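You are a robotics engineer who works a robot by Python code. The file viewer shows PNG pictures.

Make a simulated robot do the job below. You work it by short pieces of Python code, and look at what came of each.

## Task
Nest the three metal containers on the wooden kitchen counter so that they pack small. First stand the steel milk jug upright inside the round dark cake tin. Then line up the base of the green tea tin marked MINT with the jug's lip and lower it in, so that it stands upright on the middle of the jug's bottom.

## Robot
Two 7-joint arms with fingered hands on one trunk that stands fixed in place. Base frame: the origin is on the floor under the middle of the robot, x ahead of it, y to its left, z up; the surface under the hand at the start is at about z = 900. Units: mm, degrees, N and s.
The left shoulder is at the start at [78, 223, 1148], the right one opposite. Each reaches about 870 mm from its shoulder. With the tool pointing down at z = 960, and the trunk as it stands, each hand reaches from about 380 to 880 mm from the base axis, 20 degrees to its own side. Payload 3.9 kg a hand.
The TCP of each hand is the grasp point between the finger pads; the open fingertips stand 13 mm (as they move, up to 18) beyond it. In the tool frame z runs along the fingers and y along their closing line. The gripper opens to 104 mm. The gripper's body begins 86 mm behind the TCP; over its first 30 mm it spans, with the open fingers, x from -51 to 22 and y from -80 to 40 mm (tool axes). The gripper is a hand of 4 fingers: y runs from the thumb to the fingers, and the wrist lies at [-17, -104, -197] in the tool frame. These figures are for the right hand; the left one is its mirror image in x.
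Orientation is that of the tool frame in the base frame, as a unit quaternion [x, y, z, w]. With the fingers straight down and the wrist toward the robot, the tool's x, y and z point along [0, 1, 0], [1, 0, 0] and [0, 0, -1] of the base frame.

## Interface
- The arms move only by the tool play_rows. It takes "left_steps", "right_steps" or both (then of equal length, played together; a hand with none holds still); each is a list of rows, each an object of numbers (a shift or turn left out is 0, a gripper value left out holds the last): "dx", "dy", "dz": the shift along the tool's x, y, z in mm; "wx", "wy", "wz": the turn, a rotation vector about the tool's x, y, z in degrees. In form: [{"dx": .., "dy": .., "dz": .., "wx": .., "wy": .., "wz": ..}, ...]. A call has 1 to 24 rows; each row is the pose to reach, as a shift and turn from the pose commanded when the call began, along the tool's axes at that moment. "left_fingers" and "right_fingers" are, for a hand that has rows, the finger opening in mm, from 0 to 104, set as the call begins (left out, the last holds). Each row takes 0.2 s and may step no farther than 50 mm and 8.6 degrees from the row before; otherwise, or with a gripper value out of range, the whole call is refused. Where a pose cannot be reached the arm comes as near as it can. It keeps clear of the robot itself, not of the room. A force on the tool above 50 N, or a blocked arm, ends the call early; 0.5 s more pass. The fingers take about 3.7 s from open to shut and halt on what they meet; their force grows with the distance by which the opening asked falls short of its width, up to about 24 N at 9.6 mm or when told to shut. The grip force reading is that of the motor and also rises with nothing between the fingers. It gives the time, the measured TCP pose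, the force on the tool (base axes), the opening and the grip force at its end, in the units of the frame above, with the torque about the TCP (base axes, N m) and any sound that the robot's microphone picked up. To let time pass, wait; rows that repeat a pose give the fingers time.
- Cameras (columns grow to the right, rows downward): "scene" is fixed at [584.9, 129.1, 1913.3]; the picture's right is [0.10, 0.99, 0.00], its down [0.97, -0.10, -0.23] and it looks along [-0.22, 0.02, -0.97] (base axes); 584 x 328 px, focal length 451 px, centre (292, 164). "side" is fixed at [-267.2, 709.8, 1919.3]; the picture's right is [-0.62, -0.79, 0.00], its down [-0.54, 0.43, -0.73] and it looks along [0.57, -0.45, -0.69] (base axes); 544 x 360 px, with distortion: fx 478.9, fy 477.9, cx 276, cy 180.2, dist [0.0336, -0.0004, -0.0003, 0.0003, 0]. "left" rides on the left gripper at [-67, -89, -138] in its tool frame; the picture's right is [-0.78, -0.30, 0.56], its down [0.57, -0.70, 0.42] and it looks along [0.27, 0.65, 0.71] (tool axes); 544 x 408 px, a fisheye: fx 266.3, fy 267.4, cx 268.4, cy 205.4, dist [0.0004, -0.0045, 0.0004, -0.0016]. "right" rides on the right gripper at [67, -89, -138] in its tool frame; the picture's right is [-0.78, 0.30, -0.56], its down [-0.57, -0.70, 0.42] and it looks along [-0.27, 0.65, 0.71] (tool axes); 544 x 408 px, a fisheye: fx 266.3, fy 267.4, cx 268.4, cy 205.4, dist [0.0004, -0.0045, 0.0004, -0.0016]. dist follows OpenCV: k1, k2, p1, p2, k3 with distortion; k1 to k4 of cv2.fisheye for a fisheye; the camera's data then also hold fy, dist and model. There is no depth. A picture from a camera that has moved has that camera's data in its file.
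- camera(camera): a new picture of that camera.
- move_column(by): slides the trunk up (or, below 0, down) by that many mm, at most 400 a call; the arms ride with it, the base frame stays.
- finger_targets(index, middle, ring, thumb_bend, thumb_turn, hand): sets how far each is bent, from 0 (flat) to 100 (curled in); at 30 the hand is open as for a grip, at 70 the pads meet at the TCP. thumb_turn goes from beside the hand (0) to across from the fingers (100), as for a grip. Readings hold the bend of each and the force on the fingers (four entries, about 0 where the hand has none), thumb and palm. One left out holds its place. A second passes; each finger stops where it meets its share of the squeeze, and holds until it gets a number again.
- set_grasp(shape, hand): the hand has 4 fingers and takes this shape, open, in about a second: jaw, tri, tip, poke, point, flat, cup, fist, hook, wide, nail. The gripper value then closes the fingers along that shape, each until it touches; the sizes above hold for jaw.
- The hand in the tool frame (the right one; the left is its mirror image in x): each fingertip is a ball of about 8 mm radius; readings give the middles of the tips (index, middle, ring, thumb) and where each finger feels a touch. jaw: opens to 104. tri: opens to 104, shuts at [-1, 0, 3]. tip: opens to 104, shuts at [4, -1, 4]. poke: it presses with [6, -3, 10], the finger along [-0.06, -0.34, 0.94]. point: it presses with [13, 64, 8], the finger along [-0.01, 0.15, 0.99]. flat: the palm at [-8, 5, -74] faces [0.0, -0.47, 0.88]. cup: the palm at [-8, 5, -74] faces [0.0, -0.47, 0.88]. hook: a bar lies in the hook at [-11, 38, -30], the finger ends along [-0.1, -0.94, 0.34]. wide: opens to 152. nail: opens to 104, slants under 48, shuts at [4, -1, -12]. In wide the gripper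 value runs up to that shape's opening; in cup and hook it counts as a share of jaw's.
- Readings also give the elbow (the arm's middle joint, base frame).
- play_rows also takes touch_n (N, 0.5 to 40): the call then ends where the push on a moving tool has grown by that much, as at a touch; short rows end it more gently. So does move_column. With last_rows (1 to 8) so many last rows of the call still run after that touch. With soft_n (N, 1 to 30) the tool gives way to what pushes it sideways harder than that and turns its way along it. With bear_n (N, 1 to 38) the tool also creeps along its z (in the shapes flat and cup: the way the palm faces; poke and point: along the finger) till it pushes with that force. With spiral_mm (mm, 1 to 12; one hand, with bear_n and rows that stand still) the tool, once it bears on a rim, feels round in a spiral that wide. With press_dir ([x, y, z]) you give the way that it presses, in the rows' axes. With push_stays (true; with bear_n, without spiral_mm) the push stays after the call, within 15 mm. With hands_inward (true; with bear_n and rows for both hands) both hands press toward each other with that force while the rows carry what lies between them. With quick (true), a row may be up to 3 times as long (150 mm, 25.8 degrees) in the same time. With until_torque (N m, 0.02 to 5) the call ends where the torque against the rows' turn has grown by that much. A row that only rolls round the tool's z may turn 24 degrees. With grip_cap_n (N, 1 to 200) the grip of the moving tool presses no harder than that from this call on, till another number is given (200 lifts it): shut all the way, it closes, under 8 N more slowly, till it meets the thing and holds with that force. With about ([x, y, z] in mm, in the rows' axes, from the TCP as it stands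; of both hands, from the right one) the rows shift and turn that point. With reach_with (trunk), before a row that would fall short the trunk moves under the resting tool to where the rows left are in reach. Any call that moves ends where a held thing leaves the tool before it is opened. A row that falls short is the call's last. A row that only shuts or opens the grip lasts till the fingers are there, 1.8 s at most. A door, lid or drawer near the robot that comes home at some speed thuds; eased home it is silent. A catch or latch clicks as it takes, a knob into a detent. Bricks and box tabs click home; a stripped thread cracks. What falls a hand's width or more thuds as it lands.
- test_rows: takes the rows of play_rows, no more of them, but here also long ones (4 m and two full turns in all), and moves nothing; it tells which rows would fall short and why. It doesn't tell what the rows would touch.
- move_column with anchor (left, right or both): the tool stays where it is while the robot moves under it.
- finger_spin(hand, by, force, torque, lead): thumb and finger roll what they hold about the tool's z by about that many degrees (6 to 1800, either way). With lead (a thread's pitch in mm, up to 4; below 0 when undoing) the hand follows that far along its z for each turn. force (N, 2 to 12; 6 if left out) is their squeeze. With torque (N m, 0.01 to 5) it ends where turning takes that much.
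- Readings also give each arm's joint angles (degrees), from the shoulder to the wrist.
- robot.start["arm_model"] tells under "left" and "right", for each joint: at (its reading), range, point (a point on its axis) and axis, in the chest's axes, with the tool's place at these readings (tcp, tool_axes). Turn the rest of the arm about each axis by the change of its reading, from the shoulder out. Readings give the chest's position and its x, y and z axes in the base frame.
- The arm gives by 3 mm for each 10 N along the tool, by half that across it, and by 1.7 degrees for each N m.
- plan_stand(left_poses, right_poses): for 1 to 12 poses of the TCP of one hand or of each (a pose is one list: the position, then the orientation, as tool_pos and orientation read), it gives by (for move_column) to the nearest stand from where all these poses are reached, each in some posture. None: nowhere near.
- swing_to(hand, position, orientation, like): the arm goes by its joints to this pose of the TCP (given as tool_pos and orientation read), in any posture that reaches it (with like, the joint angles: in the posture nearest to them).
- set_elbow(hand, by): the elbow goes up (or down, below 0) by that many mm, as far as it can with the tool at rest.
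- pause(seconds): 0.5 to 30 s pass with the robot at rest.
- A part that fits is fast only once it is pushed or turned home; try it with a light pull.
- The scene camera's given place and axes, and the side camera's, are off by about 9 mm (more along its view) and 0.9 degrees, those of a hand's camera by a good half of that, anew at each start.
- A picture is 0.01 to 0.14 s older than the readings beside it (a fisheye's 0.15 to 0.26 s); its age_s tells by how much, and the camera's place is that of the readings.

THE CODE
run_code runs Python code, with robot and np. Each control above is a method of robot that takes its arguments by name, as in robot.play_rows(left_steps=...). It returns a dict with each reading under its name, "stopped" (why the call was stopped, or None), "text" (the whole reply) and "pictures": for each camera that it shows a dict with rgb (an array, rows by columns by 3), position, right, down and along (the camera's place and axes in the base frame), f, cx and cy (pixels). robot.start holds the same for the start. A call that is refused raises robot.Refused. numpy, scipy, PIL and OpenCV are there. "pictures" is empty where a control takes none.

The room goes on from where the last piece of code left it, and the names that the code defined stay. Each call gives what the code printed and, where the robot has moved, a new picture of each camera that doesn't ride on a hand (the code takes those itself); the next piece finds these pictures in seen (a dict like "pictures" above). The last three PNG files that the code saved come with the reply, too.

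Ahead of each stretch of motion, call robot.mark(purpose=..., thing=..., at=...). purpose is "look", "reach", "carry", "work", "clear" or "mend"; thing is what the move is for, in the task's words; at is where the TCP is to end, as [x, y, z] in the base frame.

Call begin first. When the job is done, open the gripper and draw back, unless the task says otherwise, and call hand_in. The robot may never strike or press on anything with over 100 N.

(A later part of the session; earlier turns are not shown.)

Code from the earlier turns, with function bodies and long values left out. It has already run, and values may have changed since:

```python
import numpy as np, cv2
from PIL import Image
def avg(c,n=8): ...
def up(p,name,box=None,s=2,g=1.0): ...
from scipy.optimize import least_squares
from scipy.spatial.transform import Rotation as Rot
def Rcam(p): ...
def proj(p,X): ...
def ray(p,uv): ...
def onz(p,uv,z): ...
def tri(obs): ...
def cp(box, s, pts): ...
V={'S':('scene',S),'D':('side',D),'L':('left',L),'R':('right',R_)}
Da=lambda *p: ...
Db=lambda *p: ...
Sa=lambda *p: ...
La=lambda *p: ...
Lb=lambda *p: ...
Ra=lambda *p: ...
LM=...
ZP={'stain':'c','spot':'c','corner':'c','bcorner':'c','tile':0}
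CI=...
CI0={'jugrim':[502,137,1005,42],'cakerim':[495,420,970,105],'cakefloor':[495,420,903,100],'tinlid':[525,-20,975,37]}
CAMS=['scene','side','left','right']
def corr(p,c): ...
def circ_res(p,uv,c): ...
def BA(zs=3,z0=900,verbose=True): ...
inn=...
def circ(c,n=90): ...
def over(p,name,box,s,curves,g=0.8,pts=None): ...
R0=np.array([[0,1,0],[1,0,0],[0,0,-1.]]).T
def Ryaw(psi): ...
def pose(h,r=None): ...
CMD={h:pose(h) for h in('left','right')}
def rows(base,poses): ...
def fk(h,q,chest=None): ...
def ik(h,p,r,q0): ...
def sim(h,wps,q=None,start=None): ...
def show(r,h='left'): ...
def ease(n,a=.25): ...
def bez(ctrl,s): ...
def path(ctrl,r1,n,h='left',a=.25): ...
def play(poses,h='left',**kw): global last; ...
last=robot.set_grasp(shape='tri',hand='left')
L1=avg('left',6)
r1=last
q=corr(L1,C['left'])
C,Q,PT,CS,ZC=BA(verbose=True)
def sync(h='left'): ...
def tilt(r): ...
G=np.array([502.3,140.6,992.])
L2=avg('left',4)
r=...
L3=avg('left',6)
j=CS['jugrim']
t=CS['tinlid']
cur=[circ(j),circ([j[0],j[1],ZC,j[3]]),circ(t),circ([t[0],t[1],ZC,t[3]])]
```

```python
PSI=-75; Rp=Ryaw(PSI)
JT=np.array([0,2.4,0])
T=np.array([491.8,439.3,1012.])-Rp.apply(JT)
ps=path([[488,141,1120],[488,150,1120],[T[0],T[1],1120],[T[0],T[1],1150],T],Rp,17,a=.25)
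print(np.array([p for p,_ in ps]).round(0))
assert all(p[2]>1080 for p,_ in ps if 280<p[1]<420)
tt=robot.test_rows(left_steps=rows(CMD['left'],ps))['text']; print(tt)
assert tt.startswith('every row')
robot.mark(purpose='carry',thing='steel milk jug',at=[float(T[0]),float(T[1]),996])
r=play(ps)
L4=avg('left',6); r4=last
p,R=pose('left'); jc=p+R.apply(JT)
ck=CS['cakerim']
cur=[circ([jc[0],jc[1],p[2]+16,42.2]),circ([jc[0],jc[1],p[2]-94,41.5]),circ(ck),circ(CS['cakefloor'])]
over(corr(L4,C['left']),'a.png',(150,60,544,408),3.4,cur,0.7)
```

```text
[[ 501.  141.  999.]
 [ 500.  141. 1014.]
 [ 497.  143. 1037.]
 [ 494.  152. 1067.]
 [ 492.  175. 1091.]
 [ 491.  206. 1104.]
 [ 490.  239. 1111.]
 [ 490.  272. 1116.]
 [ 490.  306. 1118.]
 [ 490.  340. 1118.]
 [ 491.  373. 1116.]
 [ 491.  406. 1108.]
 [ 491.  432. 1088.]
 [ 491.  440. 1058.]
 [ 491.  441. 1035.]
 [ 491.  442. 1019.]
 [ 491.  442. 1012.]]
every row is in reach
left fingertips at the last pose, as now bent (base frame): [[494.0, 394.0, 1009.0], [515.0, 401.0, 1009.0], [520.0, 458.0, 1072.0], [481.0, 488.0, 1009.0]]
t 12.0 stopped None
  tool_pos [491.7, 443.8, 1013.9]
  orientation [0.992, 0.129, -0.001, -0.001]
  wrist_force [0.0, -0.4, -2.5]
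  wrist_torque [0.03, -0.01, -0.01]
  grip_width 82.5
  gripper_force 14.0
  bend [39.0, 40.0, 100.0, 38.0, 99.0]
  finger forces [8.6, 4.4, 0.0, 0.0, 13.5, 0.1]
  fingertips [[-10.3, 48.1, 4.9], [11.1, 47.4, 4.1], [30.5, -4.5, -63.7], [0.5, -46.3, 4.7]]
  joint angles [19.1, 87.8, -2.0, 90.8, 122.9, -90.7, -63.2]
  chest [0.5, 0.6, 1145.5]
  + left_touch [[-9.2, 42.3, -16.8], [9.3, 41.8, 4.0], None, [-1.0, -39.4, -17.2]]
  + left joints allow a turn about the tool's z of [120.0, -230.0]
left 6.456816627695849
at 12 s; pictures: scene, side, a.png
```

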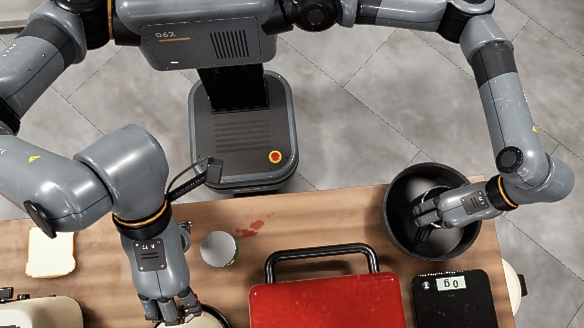

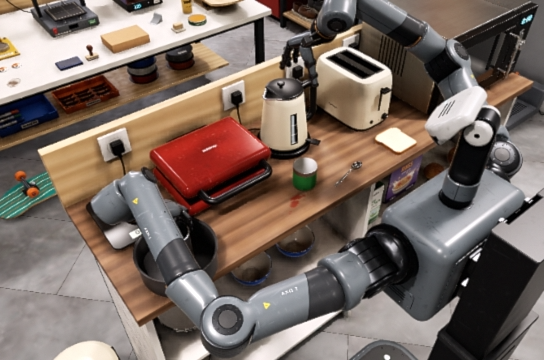

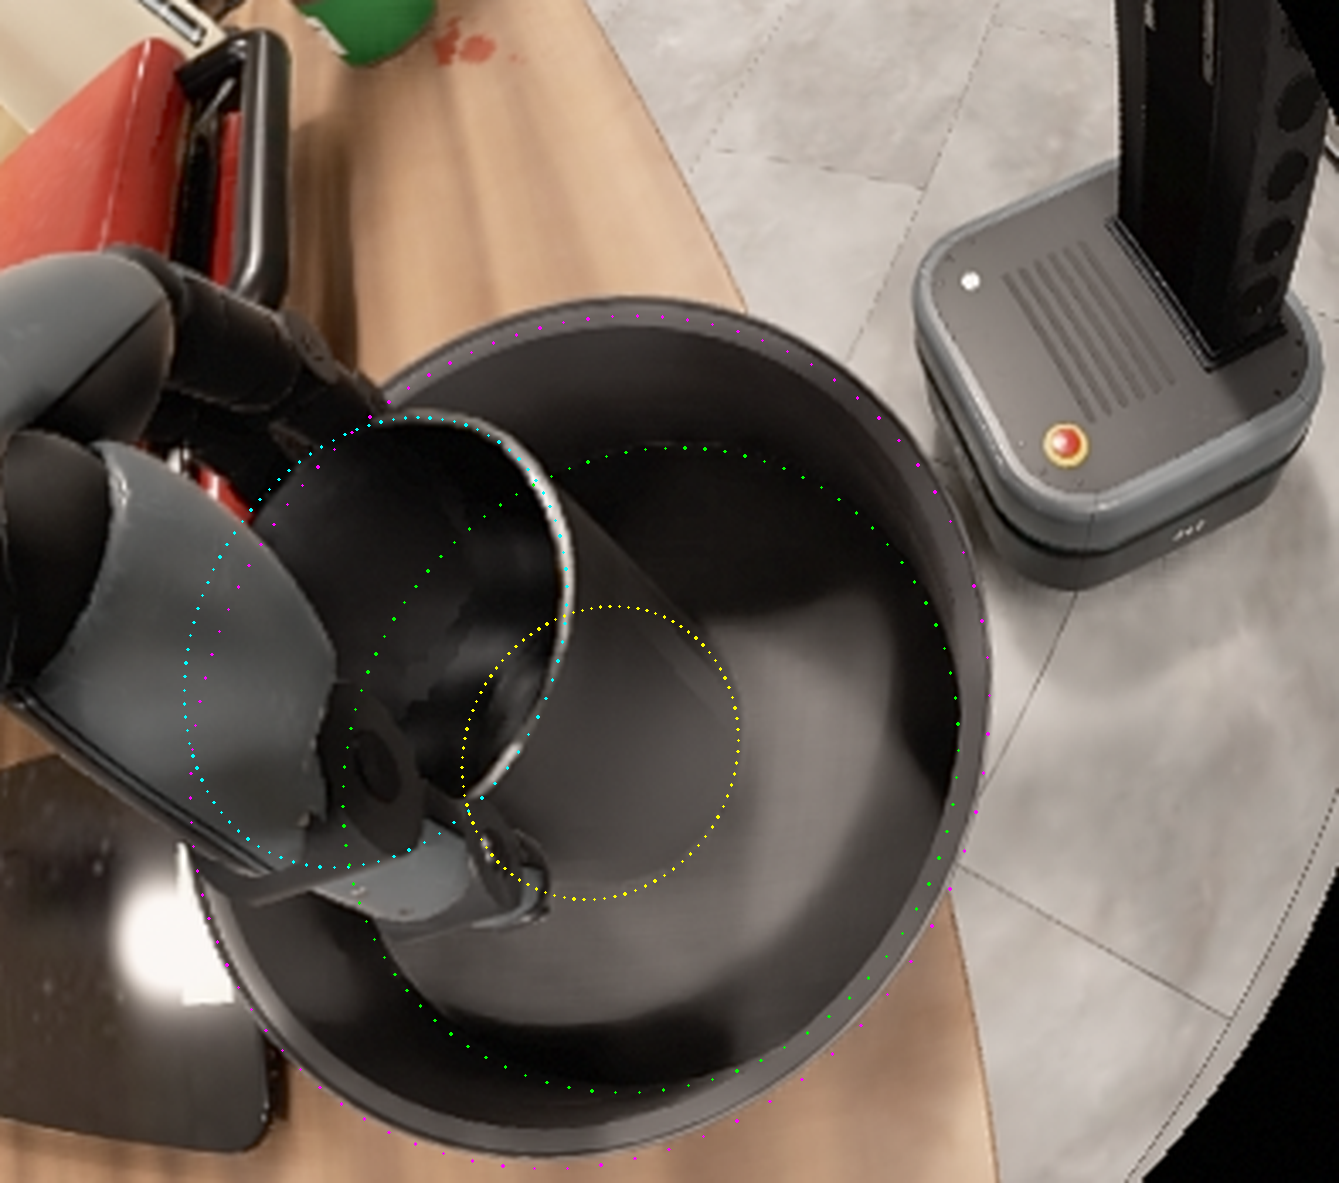

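```python
V['L4']=('left',L4)
c4=lambda *p:cp((150,60),3.4,p)
LM['estop'].append(('L4',c4(1066,444))); LM['stain'].append(('L4',c4(480,48)))
LM['tileA']=[('L4',c4(922,188)),('L1',cp((190,90),4,(765,308)))]; ZP['tileA']=0
print(onz(corr(L4,C['left']),LM['tileA'][0][1],0),onz(Q['L1'],LM['tileA'][1][1],0))
CI['cakerim'].append(('L4',cp((150,60),3.4,[(630,295),(747,315),(845,362),(938,470),(992,680),(957,862),(850,1020),(700,1123),(540,1157),(400,1127),(275,1035),(195,868),(470,338)])))
C,Q,PT,CS,ZC=BA(zs=1,verbose=False)
```

```text
[[  57.04213831 -503.0658045     0.        ]] [[  55.60295771 -492.61186686    0.        ]]
cost 84.02395625478866 zc 900.3396869739161 0.9589939944929871
scene [-6.96  5.63 -3.12  0.69  0.46 -0.85]
side [ 5.21 -1.04 11.19  0.22 -0.56 -0.06]
left [-0.68  3.44  5.02 -0.49 -0.3   0.11]
right [-1.92 -0.35 -0.65  0.44  0.02 -0.11]
jugrim [ 502.6  142.  1008.4   42. ] [0.4 0.6 1.3 0.2]
cakerim [489.  438.7 972.1 104.2] [0.4 0.4 1.3 0.3]
cakefloor [490.  438.2 905.1  98.2] [0.9 0.9 3.  1.1]
tinlid [526.3 -14.2 973.9  36.7] [0.7 1.  1.3 0.2]
jugin [ 502.2  142.3 1007.8   39. ] [0.4 0.6 1.4 0.2]
at 12 s; pictures: none, as the robot has not moved
```

```python
sync(); p=CMD['left'][0]
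xy=np.array([489.2,441.2])
ps=[([*(p[:2]+(xy-p[:2])*min(1,(i+1)/3)),z],Rp) for i,z in enumerate([1009.5,1005,1001.5,999,997,995.5,994,992.5,991,989.5])]
robot.mark(purpose='carry',thing='steel milk jug',at=[489.2,441.2,996])
r=play(ps,touch_n=3)
L5=avg('left',8); r5=last
up(L5,'a.png',(150,60,544,408),3.4,0.6)
```

```text
t 14.0 stopped stopped in row 7 (left hand): the force on the tool changed by as much as was asked; the commanded pose now lies on the row's line, as far along as the tool got
  tool_pos [489.4, 440.4, 997.6]
  orientation [0.992, 0.129, 0.0, -0.001]
  wrist_force [0.1, 0.2, -1.4]
  wrist_torque [0.01, -0.02, 0.01]
  grip_width 82.5
  gripper_force 13.9
  bend [39.0, 40.0, 100.0, 38.0, 99.0]
  finger forces [8.7, 4.6, 0.1, 0.1, 13.6, 0.0]
  fingertips [[-10.3, 48.1, 4.9], [11.1, 47.4, 4.1], [30.5, -4.5, -63.7], [0.5, -46.3, 4.7]]
  joint angles [16.5, 87.4, -1.5, 92.3, 122.5, -88.7, -63.7]
  chest [0.2, 0.4, 1145.4]
  + left_touch [[-9.7, 42.6, -17.2], [8.7, 42.5, 4.7], None, [-0.7, -38.8, -16.7]]
  + left joints allow a turn about the tool's z of [120.0, -230.0]
  + stopped in row 7 (left hand) the force on the tool changed by as much as was asked; the commanded pose now lies on the row's line, as far along as the tool got
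left 2.8767722630106976
at 14 s; pictures: scene, side, a.png
```

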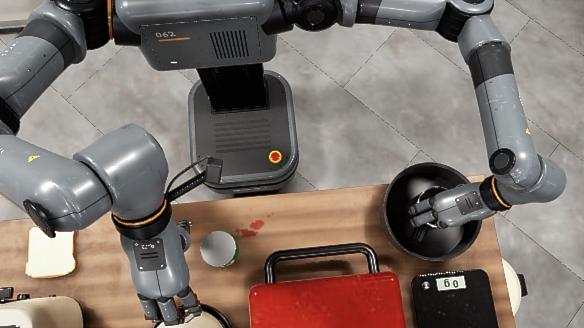

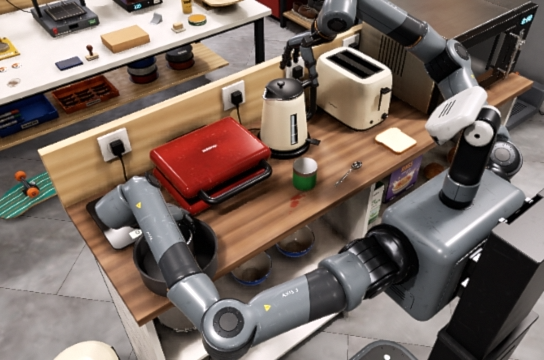

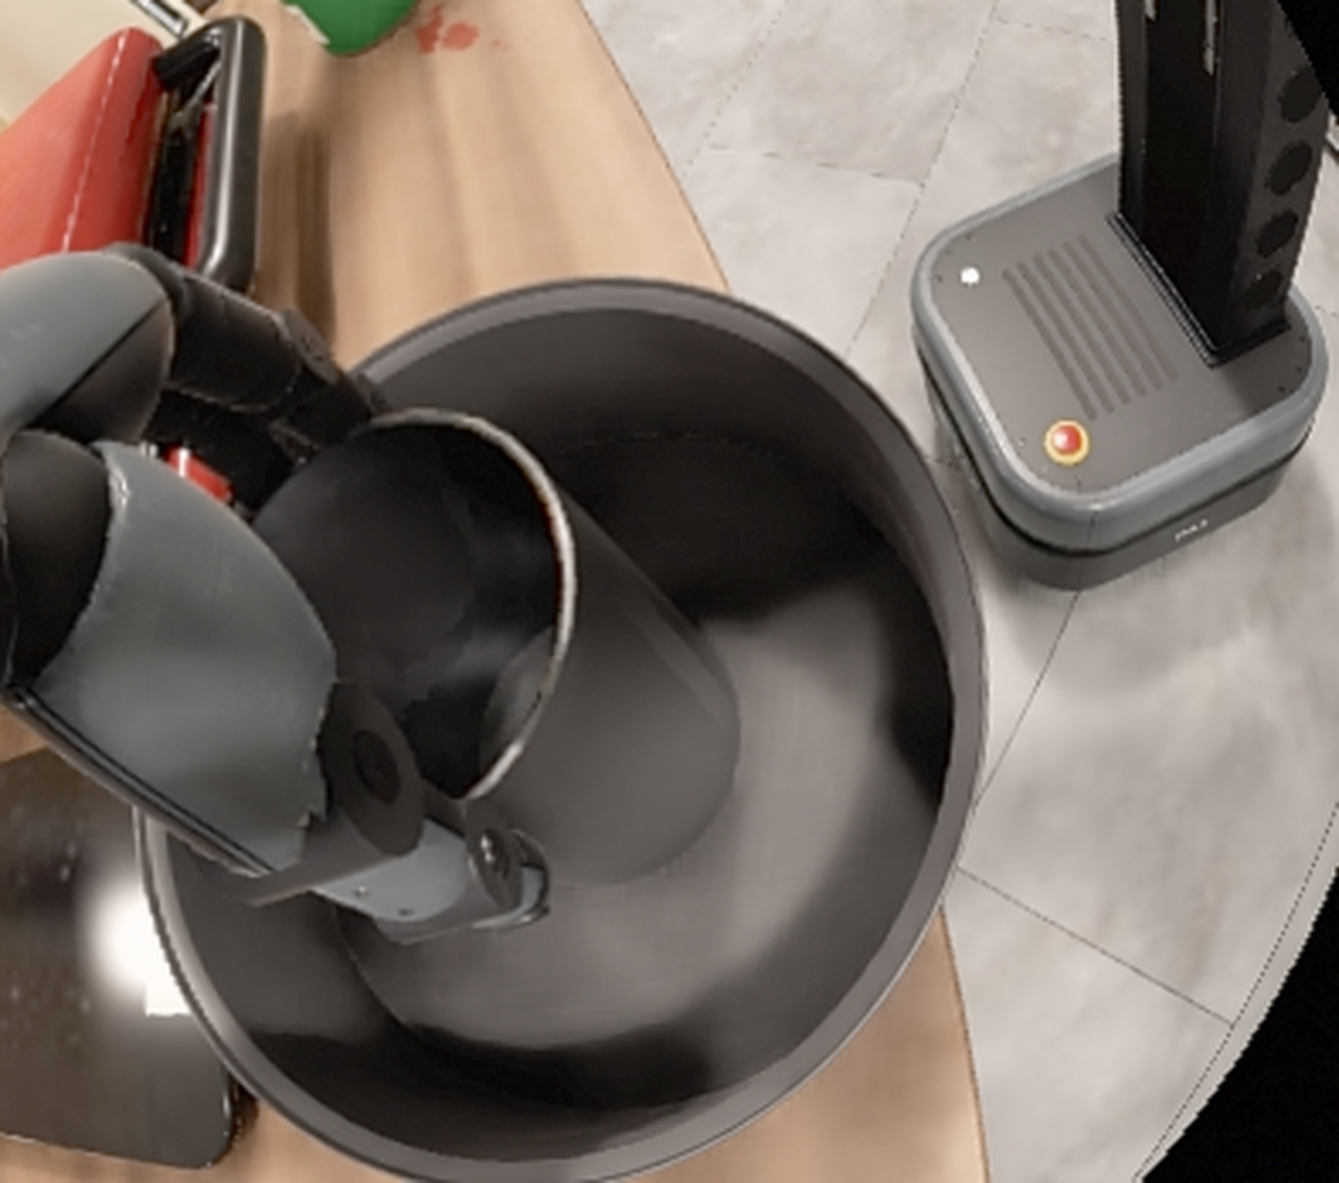

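```python
robot.mark(purpose='clear',thing='steel milk jug',at=CMD['left'][0].tolist())
r=play([CMD['left']],left_fingers=97)
L6=avg('left',8); r6=last
assert max(r['left_finger forces'])<1 and r['left_grip_width']>93
sync(); p=CMD['left'][0]
T=np.array([526,-14.,1005])
ps=path([p+[0,0,85],p+[0,0,75],[505,100,1045],T+[0,0,60],T],Rp,15,a=.22)
print(np.array([q for q,_ in ps]).round(0))
assert all(q[2]>1032 for q,_ in ps if 300<q[1]<p[1]-4)
tt=robot.test_rows(left_steps=rows(CMD['left'],ps))['text']; print(tt)
assert tt.startswith('every row')
robot.mark(purpose='reach',thing='green tea tin marked MINT',at=[526,-14,973])
r=play(ps)
L7=avg('left',8); r7=last; S7=avg('scene',4); D7=avg('side',4); R7=avg('right',6)
t=CS['tinlid']; cur=[circ(t),circ([t[0],t[1],ZC,t[3]])]
over(corr(L7,C['left']),'a.png',(210,150,400,370),6,cur,0.7)
up(L6,'b.png',(150,60,544,408),3.4,0.6)
up(R7,'c.png',None,2,0.8)
```

```text
t 15.7 stopped None
  tool_pos [489.5, 440.8, 997.6]
  orientation [0.992, 0.129, 0.0, -0.001]
  wrist_force [-0.8, 0.0, -0.1]
  wrist_torque [0.03, -0.01, -0.01]
  grip_width 94.9
  gripper_force 0.1
  bend [32.0, 33.0, 95.0, 34.0, 98.0]
  finger forces [0.0, 0.0, 0.0, 0.0, 0.4, 0.0]
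  fingertips [[-11.9, 55.9, 4.2], [11.3, 56.0, 3.6], [30.9, -7.0, -54.3], [0.8, -56.8, 1.7]]
  joint angles [16.6, 87.4, -1.5, 92.2, 122.4, -88.8, -63.7]
  chest [0.2, 0.4, 1145.5]
  + left_mean force [-0.34, -0.21, 0.64]
  + left_touch [None, None, None, [-0.7, -41.9, -16.2]]
  + right_mean force [-0.04, -0.01, -0.12]
  + left joints allow a turn about the tool's z of [120.0, -230.0]
left 2.2424154527425286
[[ 490.  441. 1008.]
 [ 490.  438. 1031.]
 [ 491.  412. 1054.]
 [ 493.  371. 1060.]
 [ 496.  329. 1062.]
 [ 499.  287. 1061.]
 [ 501.  245. 1060.]
 [ 505.  204. 1058.]
 [ 508.  162. 1055.]
 [ 511.  120. 1052.]
 [ 515.   79. 1048.]
 [ 519.   38. 1042.]
 [ 523.    4. 1031.]
 [ 526.  -12. 1015.]
 [ 526.  -14. 1005.]]
every row is in reach
left fingertips at the last pose, as now bent (base frame): [[531.0, -71.0, 1001.0], [553.0, -65.0, 1001.0], [555.0, 1.0, 1059.0], [513.0, 41.0, 1003.0]]
t 19.1 stopped None
  tool_pos [528.2, -14.6, 1006.4]
  orientation [0.991, 0.133, 0.0, 0.002]
  wrist_force [0.4, -0.1, -1.2]
  wrist_torque [0.03, 0.01, -0.02]
  grip_width 97.8
  gripper_force 0.1
  bend [33.0, 33.0, 95.0, 33.0, 98.0]
  finger forces [0.0, 0.0, 0.0, 0.0, 0.0, 0.0]
  fingertips [[-11.8, 53.6, 3.6], [11.3, 56.0, 3.6], [30.9, -7.0, -54.3], [0.1, -57.4, 2.4]]
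  joint angles [62.7, 47.5, -45.5, 112.9, 84.9, -71.8, -2.5]
  chest [0.4, 0.3, 1145.0]
  + left joints allow a turn about the tool's z of [70.0, -170.0]
left 3.757840587263781
scene 0.6003719528536355
side 0.6113956042469167
right 3.769585938357118
at 19 s; pictures: scene, side, a.png, b.png, c.png
```

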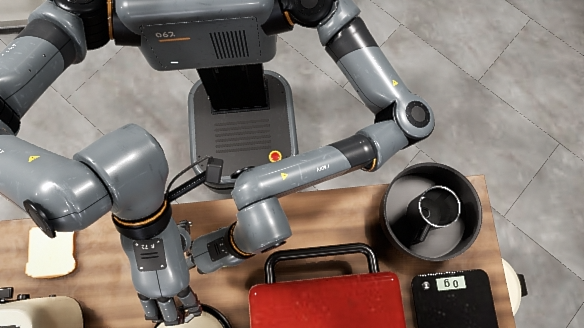

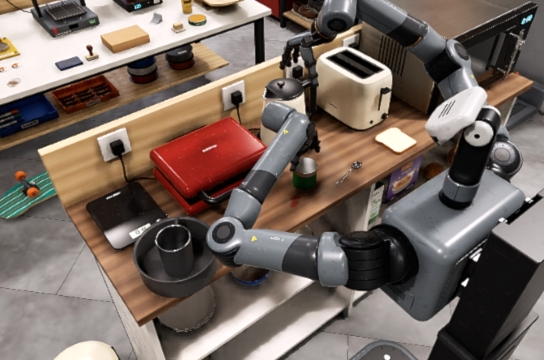

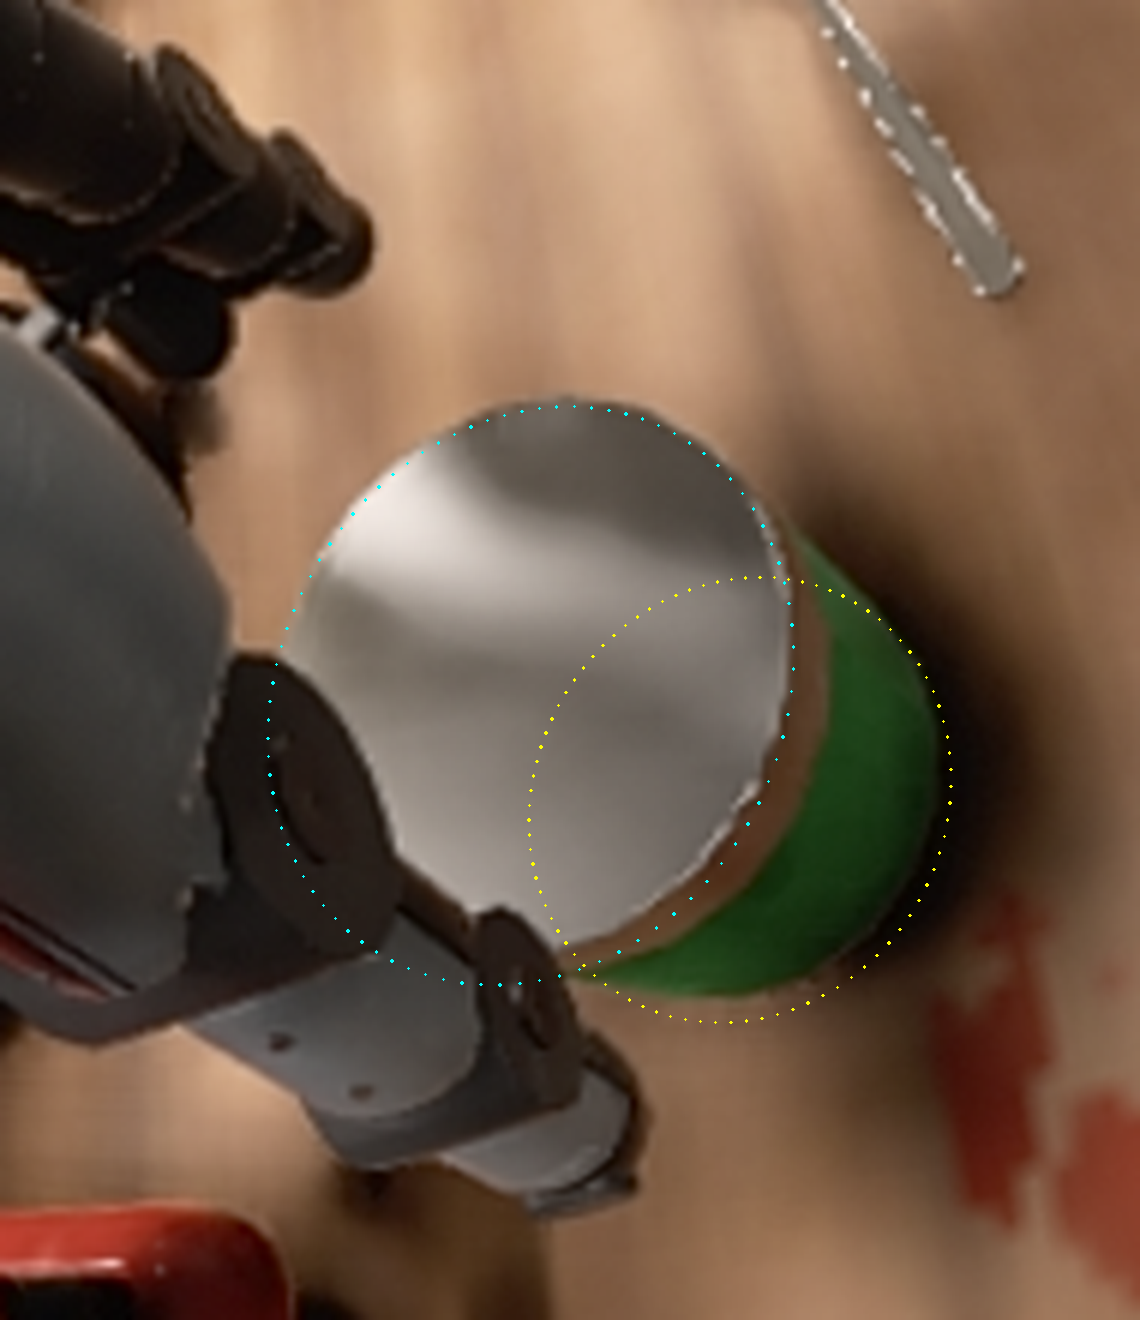

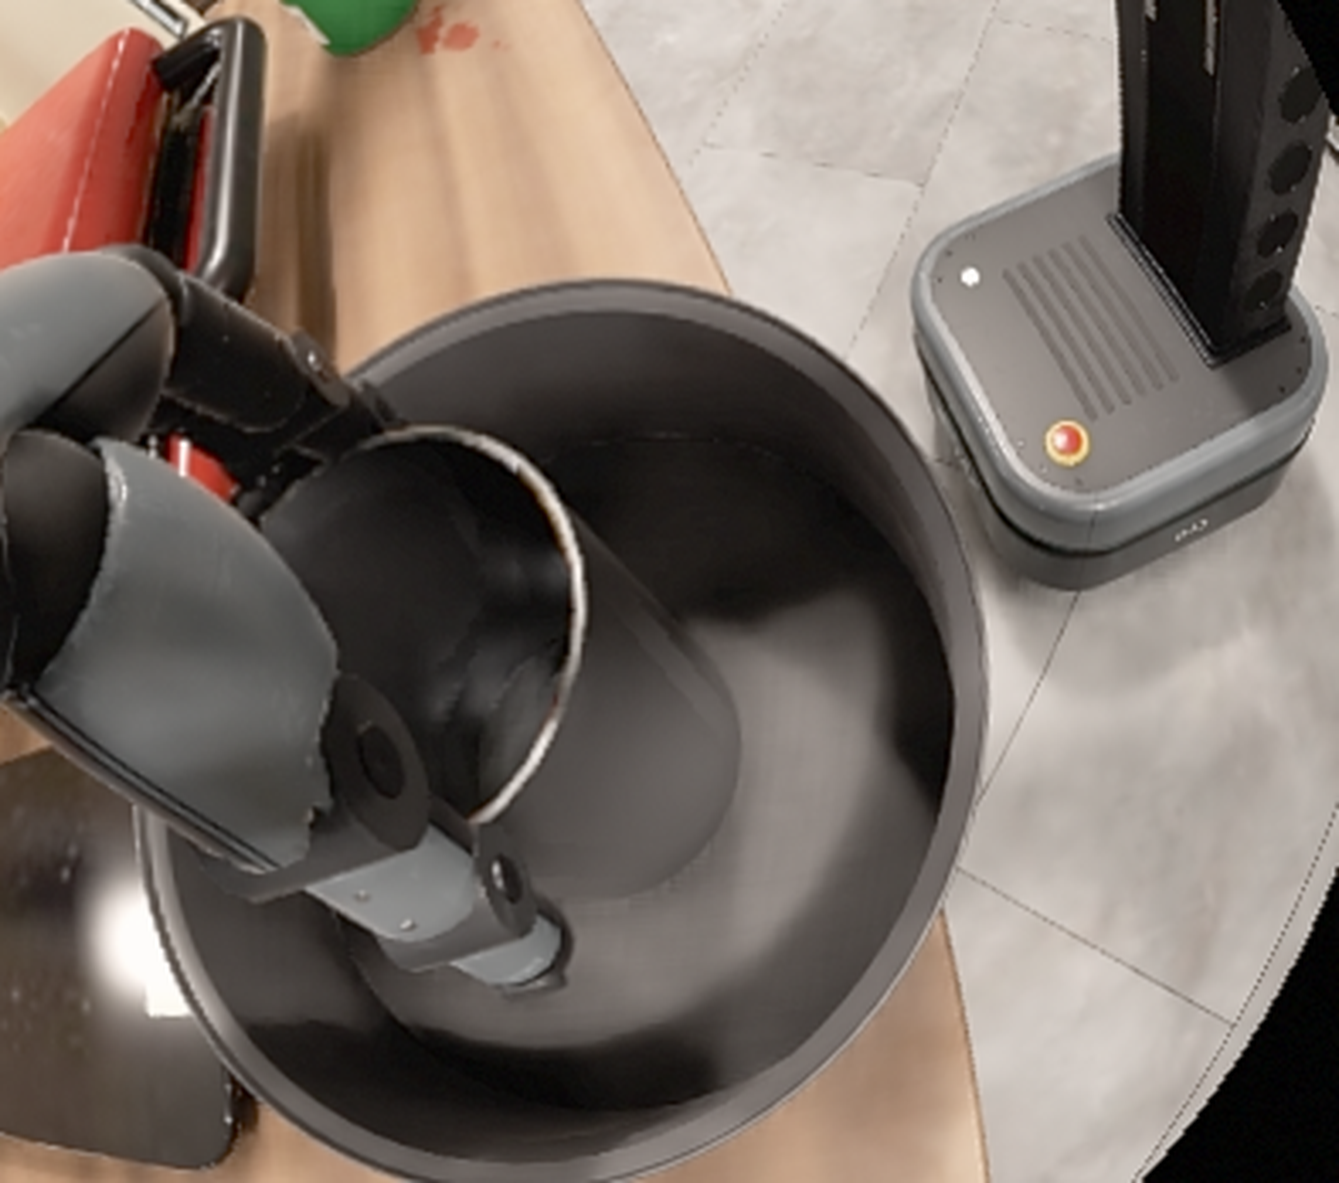

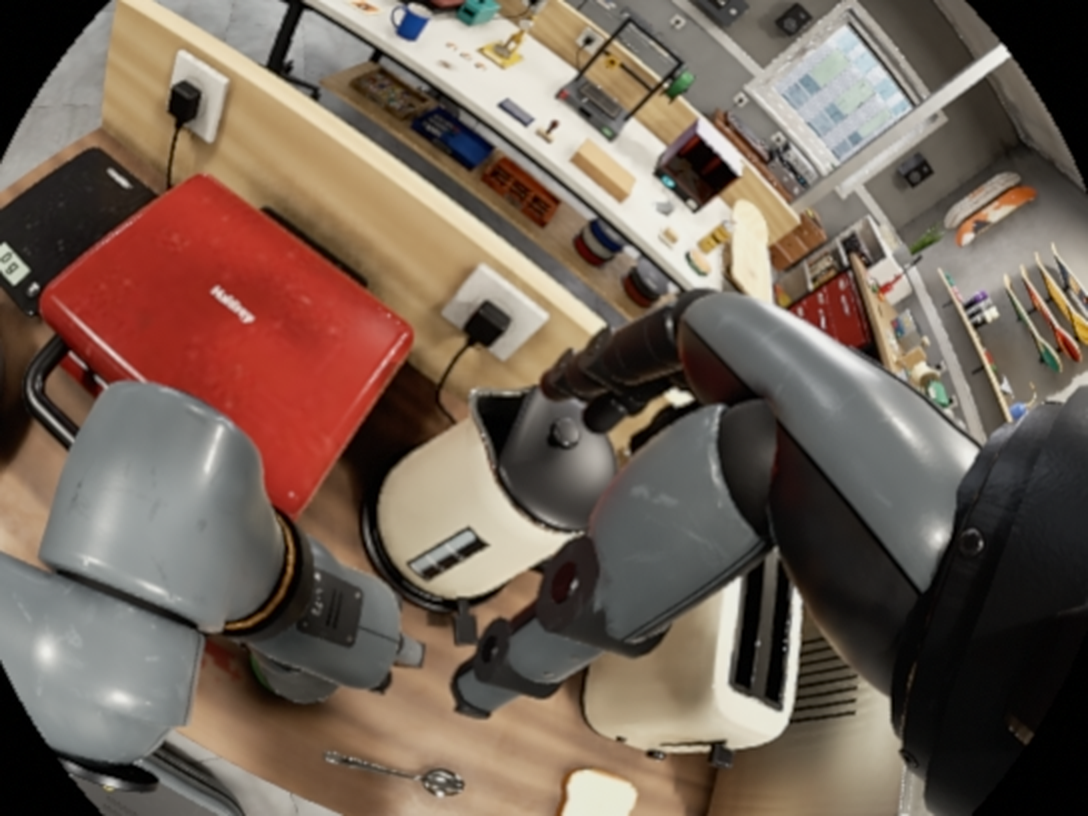

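```python
up(S7,'a.png',(400,175,475,250),14,0.6)
up(D7,'b.png',(140,215,210,285),14,0.6)
im1=up(L2,None,(215,170,330,310),6,0.6); im2=up(L6,None,(215,170,330,310),6,0.6)
im=Image.new('RGB',(1380,840)); im.paste(im1,(0,0)); im.paste(im2,(690,0)); im.save('c.png')
from scipy.ndimage import map_coordinates, gaussian_filter1d
def edges(q,c,angs,w=4,mode='abs',g=0.7,ch=None):
    img=255*(np.clip(q['rgb'],0,255)/255)**g; out=[]; st=[]
    for a in np.radians(angs):
        u=np.array([np.cos(a),np.sin(a),0]); X=np.array(c[:3])+c[3]*u
        p0=proj(q,X)[0]; tn=proj(q,X+[-u[1],u[0],0])[0]-p0; n=np.array([tn[1],-tn[0]]); n/=np.linalg.norm(n)
        if n@(proj(q,X+u)[0]-p0)<0: n=-n
        s=np.arange(-w-2,w+2.01,.1); uv=p0+s[:,None]*n
        pr=np.array([map_coordinates(img[...,k],[uv[:,1]-.5,uv[:,0]-.5],order=1) for k in range(3)])
        d=gaussian_filter1d(pr,6,axis=1,order=1)*10
        m={'abs':np.linalg.norm(d,axis=0),'fall':-d.mean(0),'rise':d.mean(0),'green':-(d[1]-d[0]),'ridge':-gaussian_filter1d(pr.mean(0),13,order=2)*100}[mode]
        m=np.where(np.abs(s)<=w,m,-1e9); i=np.argmax(m); out.append(uv[i]); st.append(m[i])
    return np.array(out),np.array(st)
def fitc(q,uv,z=None,R=None,c0=None):
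    def cc(x): return np.array([x[0],x[1],z if z is not None else x[2],R if R is not None else x[2]])
    x0=[c0[0],c0[1],c0[3] if R is None else c0[2]]
    s=least_squares(lambda x:circ_res(q,uv,cc(x)),x0,loss='cauchy',f_scale=.4); return cc(s.x),s.fun
q=corr(L7,C['left']); c=np.array([526.5,-16.5,973.9,36.2])
angs=np.arange(-180,180,5); uv,st=edges(q,c,angs)
cc,e=fitc(q,uv,z=973.9,c0=c); print(cc); print(np.c_[angs,st.round(0),e.round(1)].tolist())
```

```text
[525.8384688  -16.09930021 973.9         36.06136341]
[[-180.0, 56.0, -0.8], [-175.0, 43.0, -0.7], [-170.0, 40.0, 1.0], [-165.0, 33.0, 1.0], [-160.0, 22.0, -0.5], [-155.0, 38.0, 0.1], [-150.0, 48.0, 0.1], [-145.0, 54.0, 0.1], [-140.0, 56.0, 0.4], [-135.0, 60.0, 0.2], [-130.0, 58.0, -0.0], [-125.0, 64.0, -0.0], [-120.0, 53.0, 0.4], [-115.0, 33.0, 0.1], [-110.0, 23.0, 0.3], [-105.0, 26.0, 0.3], [-100.0, 32.0, -0.3], [-95.0, 38.0, -0.2], [-90.0, 50.0, 0.0], [-85.0, 41.0, -0.0], [-80.0, 14.0, -0.5], [-75.0, 40.0, 0.1], [-70.0, 59.0, -0.1], [-65.0, 70.0, -0.0], [-60.0, 74.0, -0.1], [-55.0, 71.0, -0.4], [-50.0, 68.0, -0.1], [-45.0, 47.0, -0.2], [-40.0, 14.0, 0.8], [-35.0, 19.0, 0.6], [-30.0, 19.0, 1.5], [-25.0, 11.0, -0.4], [-20.0, 24.0, -0.5], [-15.0, 39.0, 3.1], [-10.0, 2.0, -2.1], [-5.0, 2.0, -0.7], [0.0, 15.0, 2.2], [5.0, 9.0, 0.6], [10.0, 15.0, 0.3], [15.0, 13.0, 0.4], [20.0, 13.0, -1.4], [25.0, 12.0, -1.1], [30.0, 16.0, -0.2], [35.0, 2.0, 3.3], [40.0, 2.0, -2.6], [45.0, 1.0, -0.8], [50.0, 1.0, 1.2], [55.0, 39.0, -3.7], [60.0, 33.0, 3.5], [65.0, 32.0, 2.5], [70.0, 32.0, 1.1], [75.0, 33.0, -1.0], [80.0, 2.0, 0.1], [85.0, 16.0, -3.7], [90.0, 45.0, 4.3], [95.0, 46.0, 1.1], [100.0, 47.0, 0.8], [105.0, 46.0, 0.2], [110.0, 46.0, 0.3], [115.0, 61.0, 0.4], [120.0, 53.0, -0.2], [125.0, 57.0, -0.5], [130.0, 72.0, -0.2], [135.0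, 33.0, -0.1], [140.0, 82.0, -1.0], [145.0, 45.0, 0.2], [150.0, 46.0, -0.3], [155.0, 63.0, 0.1], [160.0, 54.0, -0.3], [165.0, 46.0, 0.0], [170.0, 36.0, -0.1], [175.0, 40.0, -0.7]]
at 19 s; pictures: a.png, b.png, c.png
```

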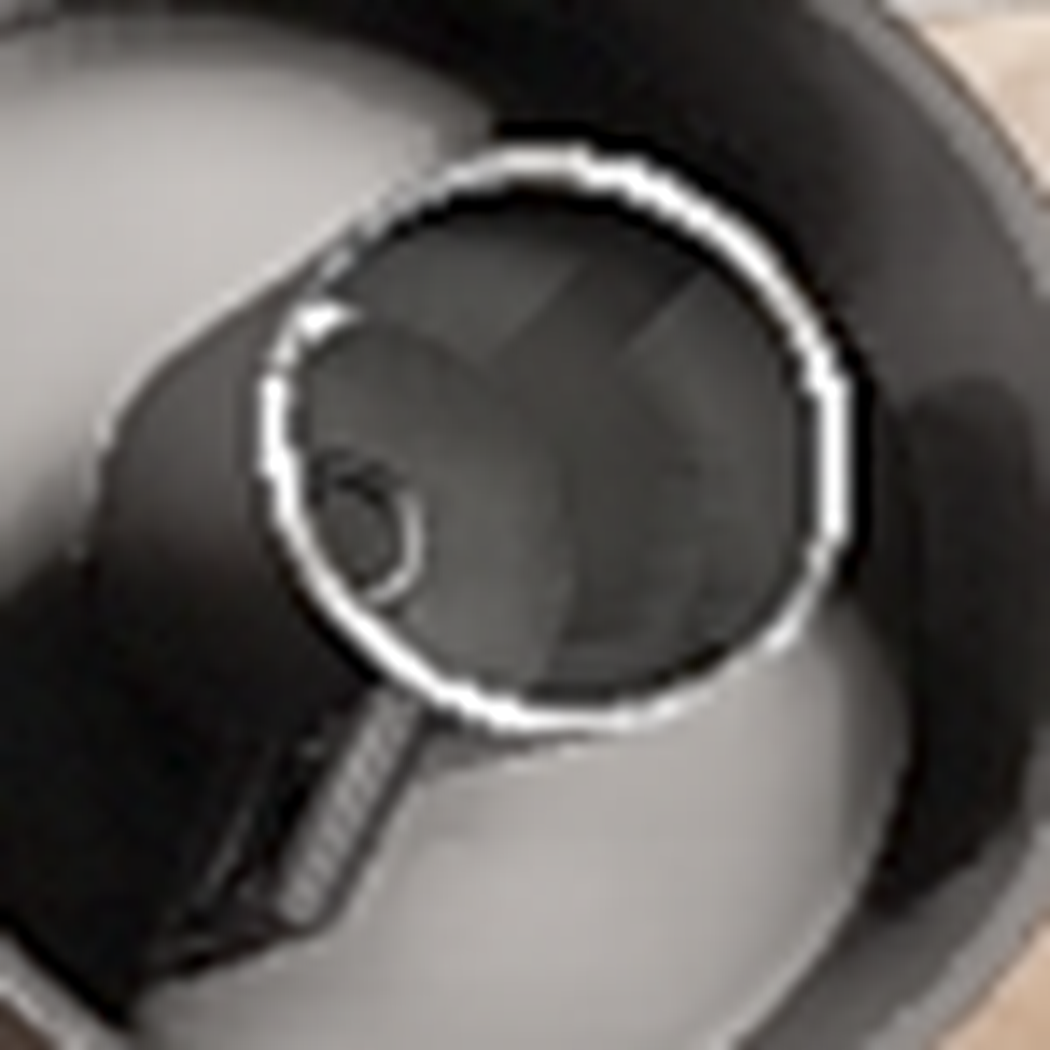

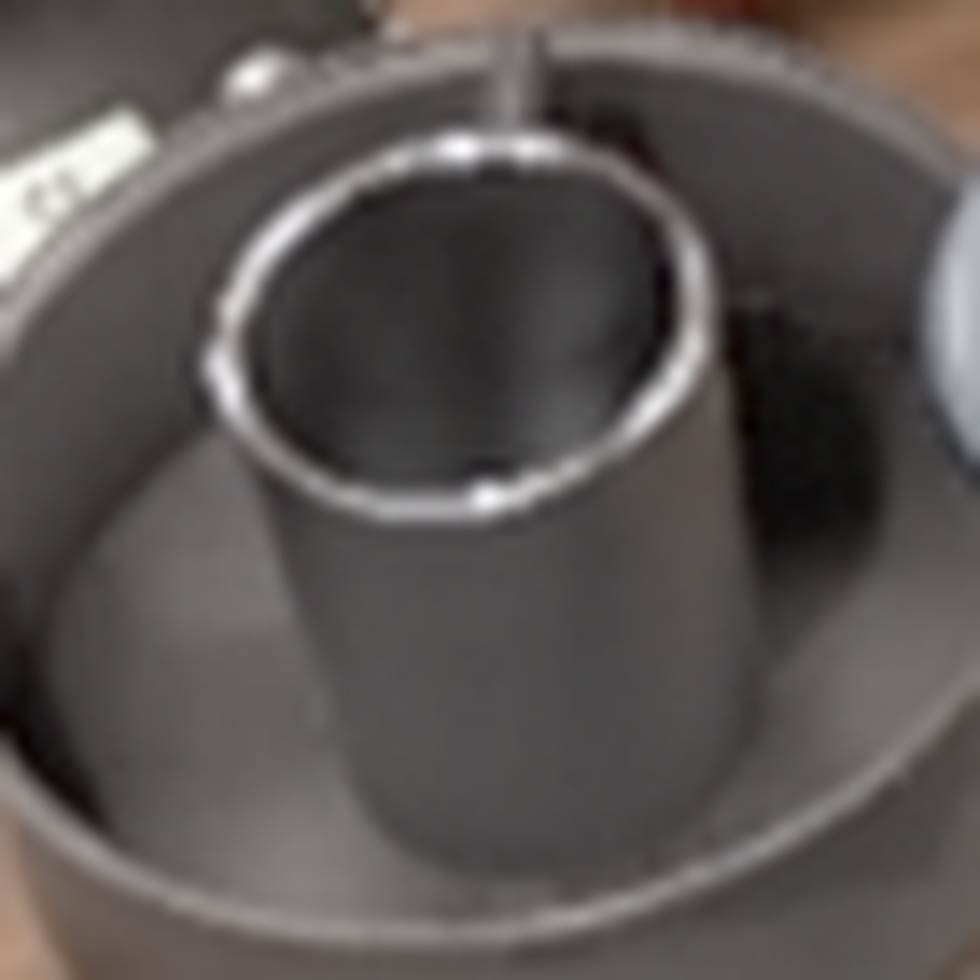

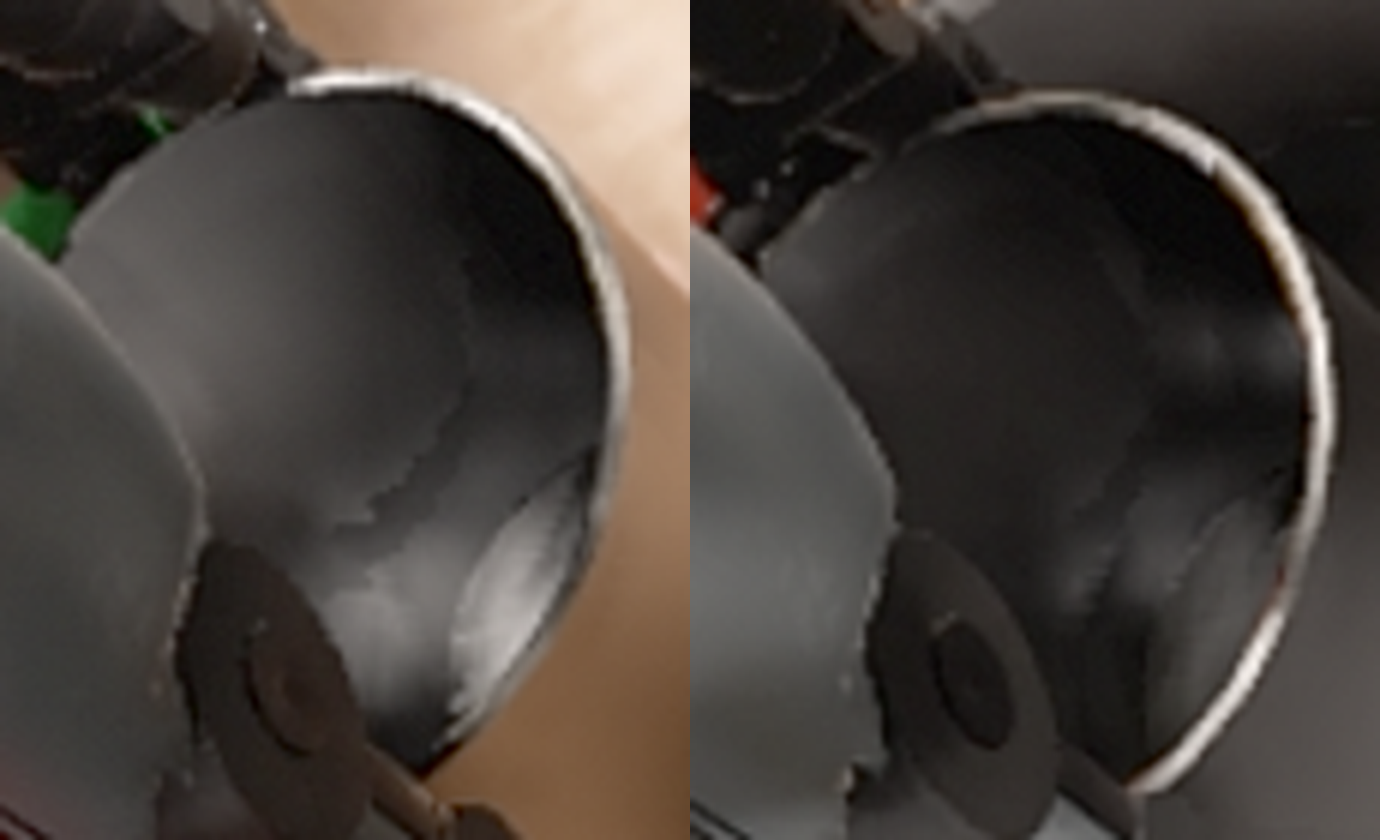

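```python
V.update({'L2':('left',L2),'L5':('left',L5),'L6':('left',L6),'L7':('left',L7),'S7':('scene',S7),'D7':('side',D7)})
qq=lambda v:corr(V[v][1],C[V[v][0]])
ok=((angs<=-45)|(angs>=105))&(np.abs(e)<.8)
CI['tinlid']=[x for x in CI['tinlid'] if x[0]!='L7']+[('L7',uv[ok][::2])]
def ridge(v,c,angs,w=4,mode='ridge',q=None):
    q=q or qq(v); c=np.array(c,float)
    for it in range(3):
        uv,st=edges(q,c,angs,w if it==0 else 2,mode); c2,e=fitc(q,uv,z=c[2],c0=c); c=c2
    ok=np.abs(e)<.7; print(v,c.round(2),ok.sum(),len(ok)); return (v,uv[ok])
full=np.arange(0,360,20)
CI['j0']=[ridge(v,[502.5,142,1009,40.5],full,3) for v in 'SDLR']+[ridge('L1',[502.5,142,1009,40.5],np.arange(95,280,10)),ridge('L2',[502.5,142,1009,40.5],np.arange(105,235,8))]
CI['j1']=[ridge(v,[489.5,440,1014,40.5],full,3) for v in ('S7','D7')]+[ridge('L6',[489.5,440,1014,40.5],np.arange(125,270,8),5)]
CI['jh']=[ridge('L5',[490,438,1014,40.5],np.arange(125,270,8),5)]
CI['tb']=[ridge('L7',[526,-16,902,35],np.arange(125,230,8),5,'green')]
CI0.update(j0=[502.5,142,1009,40.5],j1=[489.5,440,1014,40.5],jh=[490,438,1014,40.5],tb=[526,-16,902,35])
for k in('jugrim','jugin'): CI.pop(k,None)
LM['spoonend']=[x for x in LM['spoonend'] if x[0]!='L7']+[('L7',cp((210,150),6,(1008,292)))]
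LM['stain2']=[x for x in LM['stain2'] if x[0]!='L7']+[('L7',cp((210,150),6,(1018,925)))]
def BA2(extra):
    names=list(LM); cn=list(CI); lv=[v for v in V if V[v][0]=='left']
    x0=np.r_[np.concatenate([C[c] for c in CAMS]),900,np.concatenate([tri([(qq(v),uv) for v,uv in LM[n]])[0] for n in names]),np.concatenate([CI0[n] for n in cn]),np.zeros(6*len(lv))]
    i1=25+3*len(names); i2=i1+4*len(cn)
    def f(x,rep=False):
        Cc={c:x[6*i:6*i+6] for i,c in enumerate(CAMS)}; pv=dict(zip(lv,x[i2:].reshape(-1,6)))
        Q={v:corr(p,Cc[c]+pv.get(v,0)) for v,(c,p) in V.items()}; r=[]
        for c in CAMS: r.append(Cc[c]/(np.array([5,5,8,.5,.5,.5])*(1 if c in('scene','side') else .55)))
        for v in lv: r.append(pv[v]/np.array([.5,.5,.5,.12,.12,.12]))
        r.append([(x[24]-900)/2]); pts=x[25:i1].reshape(-1,3); cs=dict(zip(cn,x[i1:i2].reshape(-1,4)))
        for v in V:
            idx=[(i,uv) for i,n in enumerate(names) for vv,uv in LM[n] if vv==v]
            if idx:
                e=proj(Q[v],pts[[i for i,_ in idx]])-np.array([u for _,u in idx]); r.append(e.ravel()/.5)
                if rep:
                    for (i,_),ee in zip(idx,e):
                        if np.abs(ee).max()>1: print('  big',v,names[i],ee.round(1))
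        for i,n in enumerate(names):
            if n in ZP: r.append([(pts[i,2]-(x[24] if ZP[n]=='c' else ZP[n]))/.5])
        for n in cn:
            for v,uv in CI[n]: r.append(circ_res(Q[v],uv,cs[n])/.6)
        ex=np.array(extra(cs,x[24])); r.append(ex)
        if rep: print('extra',ex.round(1)); print({v:pv[v].round(1).tolist() for v in lv}); return Cc,Q,dict(zip(names,pts)),cs,x[24]
        return np.concatenate(r)
    s=least_squares(f,x0,loss='soft_l1',f_scale=2,x_scale='jac',max_nfev=12)
    out=f(s.x,True); sd=np.sqrt(np.diag(np.linalg.pinv(s.jac.T@s.jac)))
    print('cost',s.cost,'zc',out[4],sd[24])
    for c in CAMS: print(c,out[0][c].round(2))
    for i,n in enumerate(cn): print(n,out[3][n].round(1),sd[i1+4*i:][:4].round(1))
    return out
p5,R5=pose('left',r5)
def extra(cs,zc):
    h=R5.inv().apply(cs['jh'][:3]-p5)
    return [(cs['j0'][3]-cs['j1'][3])/.1,(cs['j0'][3]-cs['jh'][3])/.1,(cs['j1'][2]-cs['j0'][2]-5)/.6,(cs['jh'][2]-cs['j1'][2])/.4,(h[0]+.5)/1.5,(h[1]-2.2)/.7,(h[2]+17.2)/.7,(cs['tb'][0]-cs['tinlid'][0])/.2,(cs['tb'][1]-cs['tinlid'][1])/.2,(cs['tb'][2]-zc-1)/1]
C,Q,PT,CS,ZC=BA2(extra)
```

```text
S [ 500.79  142.28 1009.     40.96] 18 18
D [ 501.84  143.23 1009.     41.59] 17 18
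L [ 501.81  142.08 1009.     40.73] 15 18
R [ 501.67  142.1  1009.     40.65] 18 18
L1 [ 502.89  142.8  1009.     40.68] 17 19
L2 [ 502.3   142.8  1009.     41.24] 14 17
S7 [ 486.3   440.73 1014.     40.63] 16 18
D7 [ 487.81  441.14 1014.     40.46] 18 18
L6 [ 485.2   442.79 1014.     39.46] 18 19
L5 [ 486.85  438.76 1014.     40.42] 18 19
L7 [528.92 -18.89 902.    37.85] 13 14
  big L1 spoonend [-0.3  1. ]
  big L1 tileA [0.7 3.5]
  big L4 tileA [0.7 2.8]
extra [ 0.3 -0.2 -0.7  0.4 -0.9 -0.4  1.7 -0.6 -7.3  1.1]
{'L': [0.2, -0.2, 0.1, 0.0, 0.0, -0.0], 'L1': [0.0, -0.3, 0.0, 0.0, -0.0, -0.0], 'L4': [-0.7, 1.2, 0.1, -0.1, -0.0, 0.1], 'L2': [-0.5, 0.2, 0.2, -0.0, -0.1, 0.0], 'L5': [-0.6, 0.0, 0.2, -0.0, -0.1, 0.0], 'L6': [-1.3, -0.4, 0.1, 0.1, -0.2, 0.0], 'L7': [0.3, 0.3, -0.6, -0.1, 0.1, 0.1]}
cost 182.65345172386188 zc 900.1497602724588 1.167801875402884
scene [-6.9   6.17 -3.4   0.67  0.46 -0.73]
side [ 5.24 -1.2  10.73  0.23 -0.56 -0.05]
left [-0.95  3.35  5.25 -0.48 -0.3   0.13]
right [-1.73 -0.4  -0.5   0.44  0.03 -0.11]
cakerim [492.  438.6 968.9 105.7] [0.8 0.8 1.2 0.4]
cakefloor [492.1 438.1 900.3  99.8] [1.2 1.2 3.5 1.3]
tinlid [526.  -15.6 973.6  36.4] [0.9 0.9 1.2 0.2]
j0 [ 502.4  142.1 1008.9   40.6] [0.7 0.6 1.  0.1]
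j1 [ 488.6  440.7 1013.4   40.5] [0.8 0.8 0.9 0.2]
jh [ 488.1  438.  1013.6   40.6] [0.8 0.6 0.9 0.2]
tb [525.9 -17.  902.2  35.2] [0.9 1.  1.6 0.5]
at 19 s; pictures: none, as the robot has not moved
```

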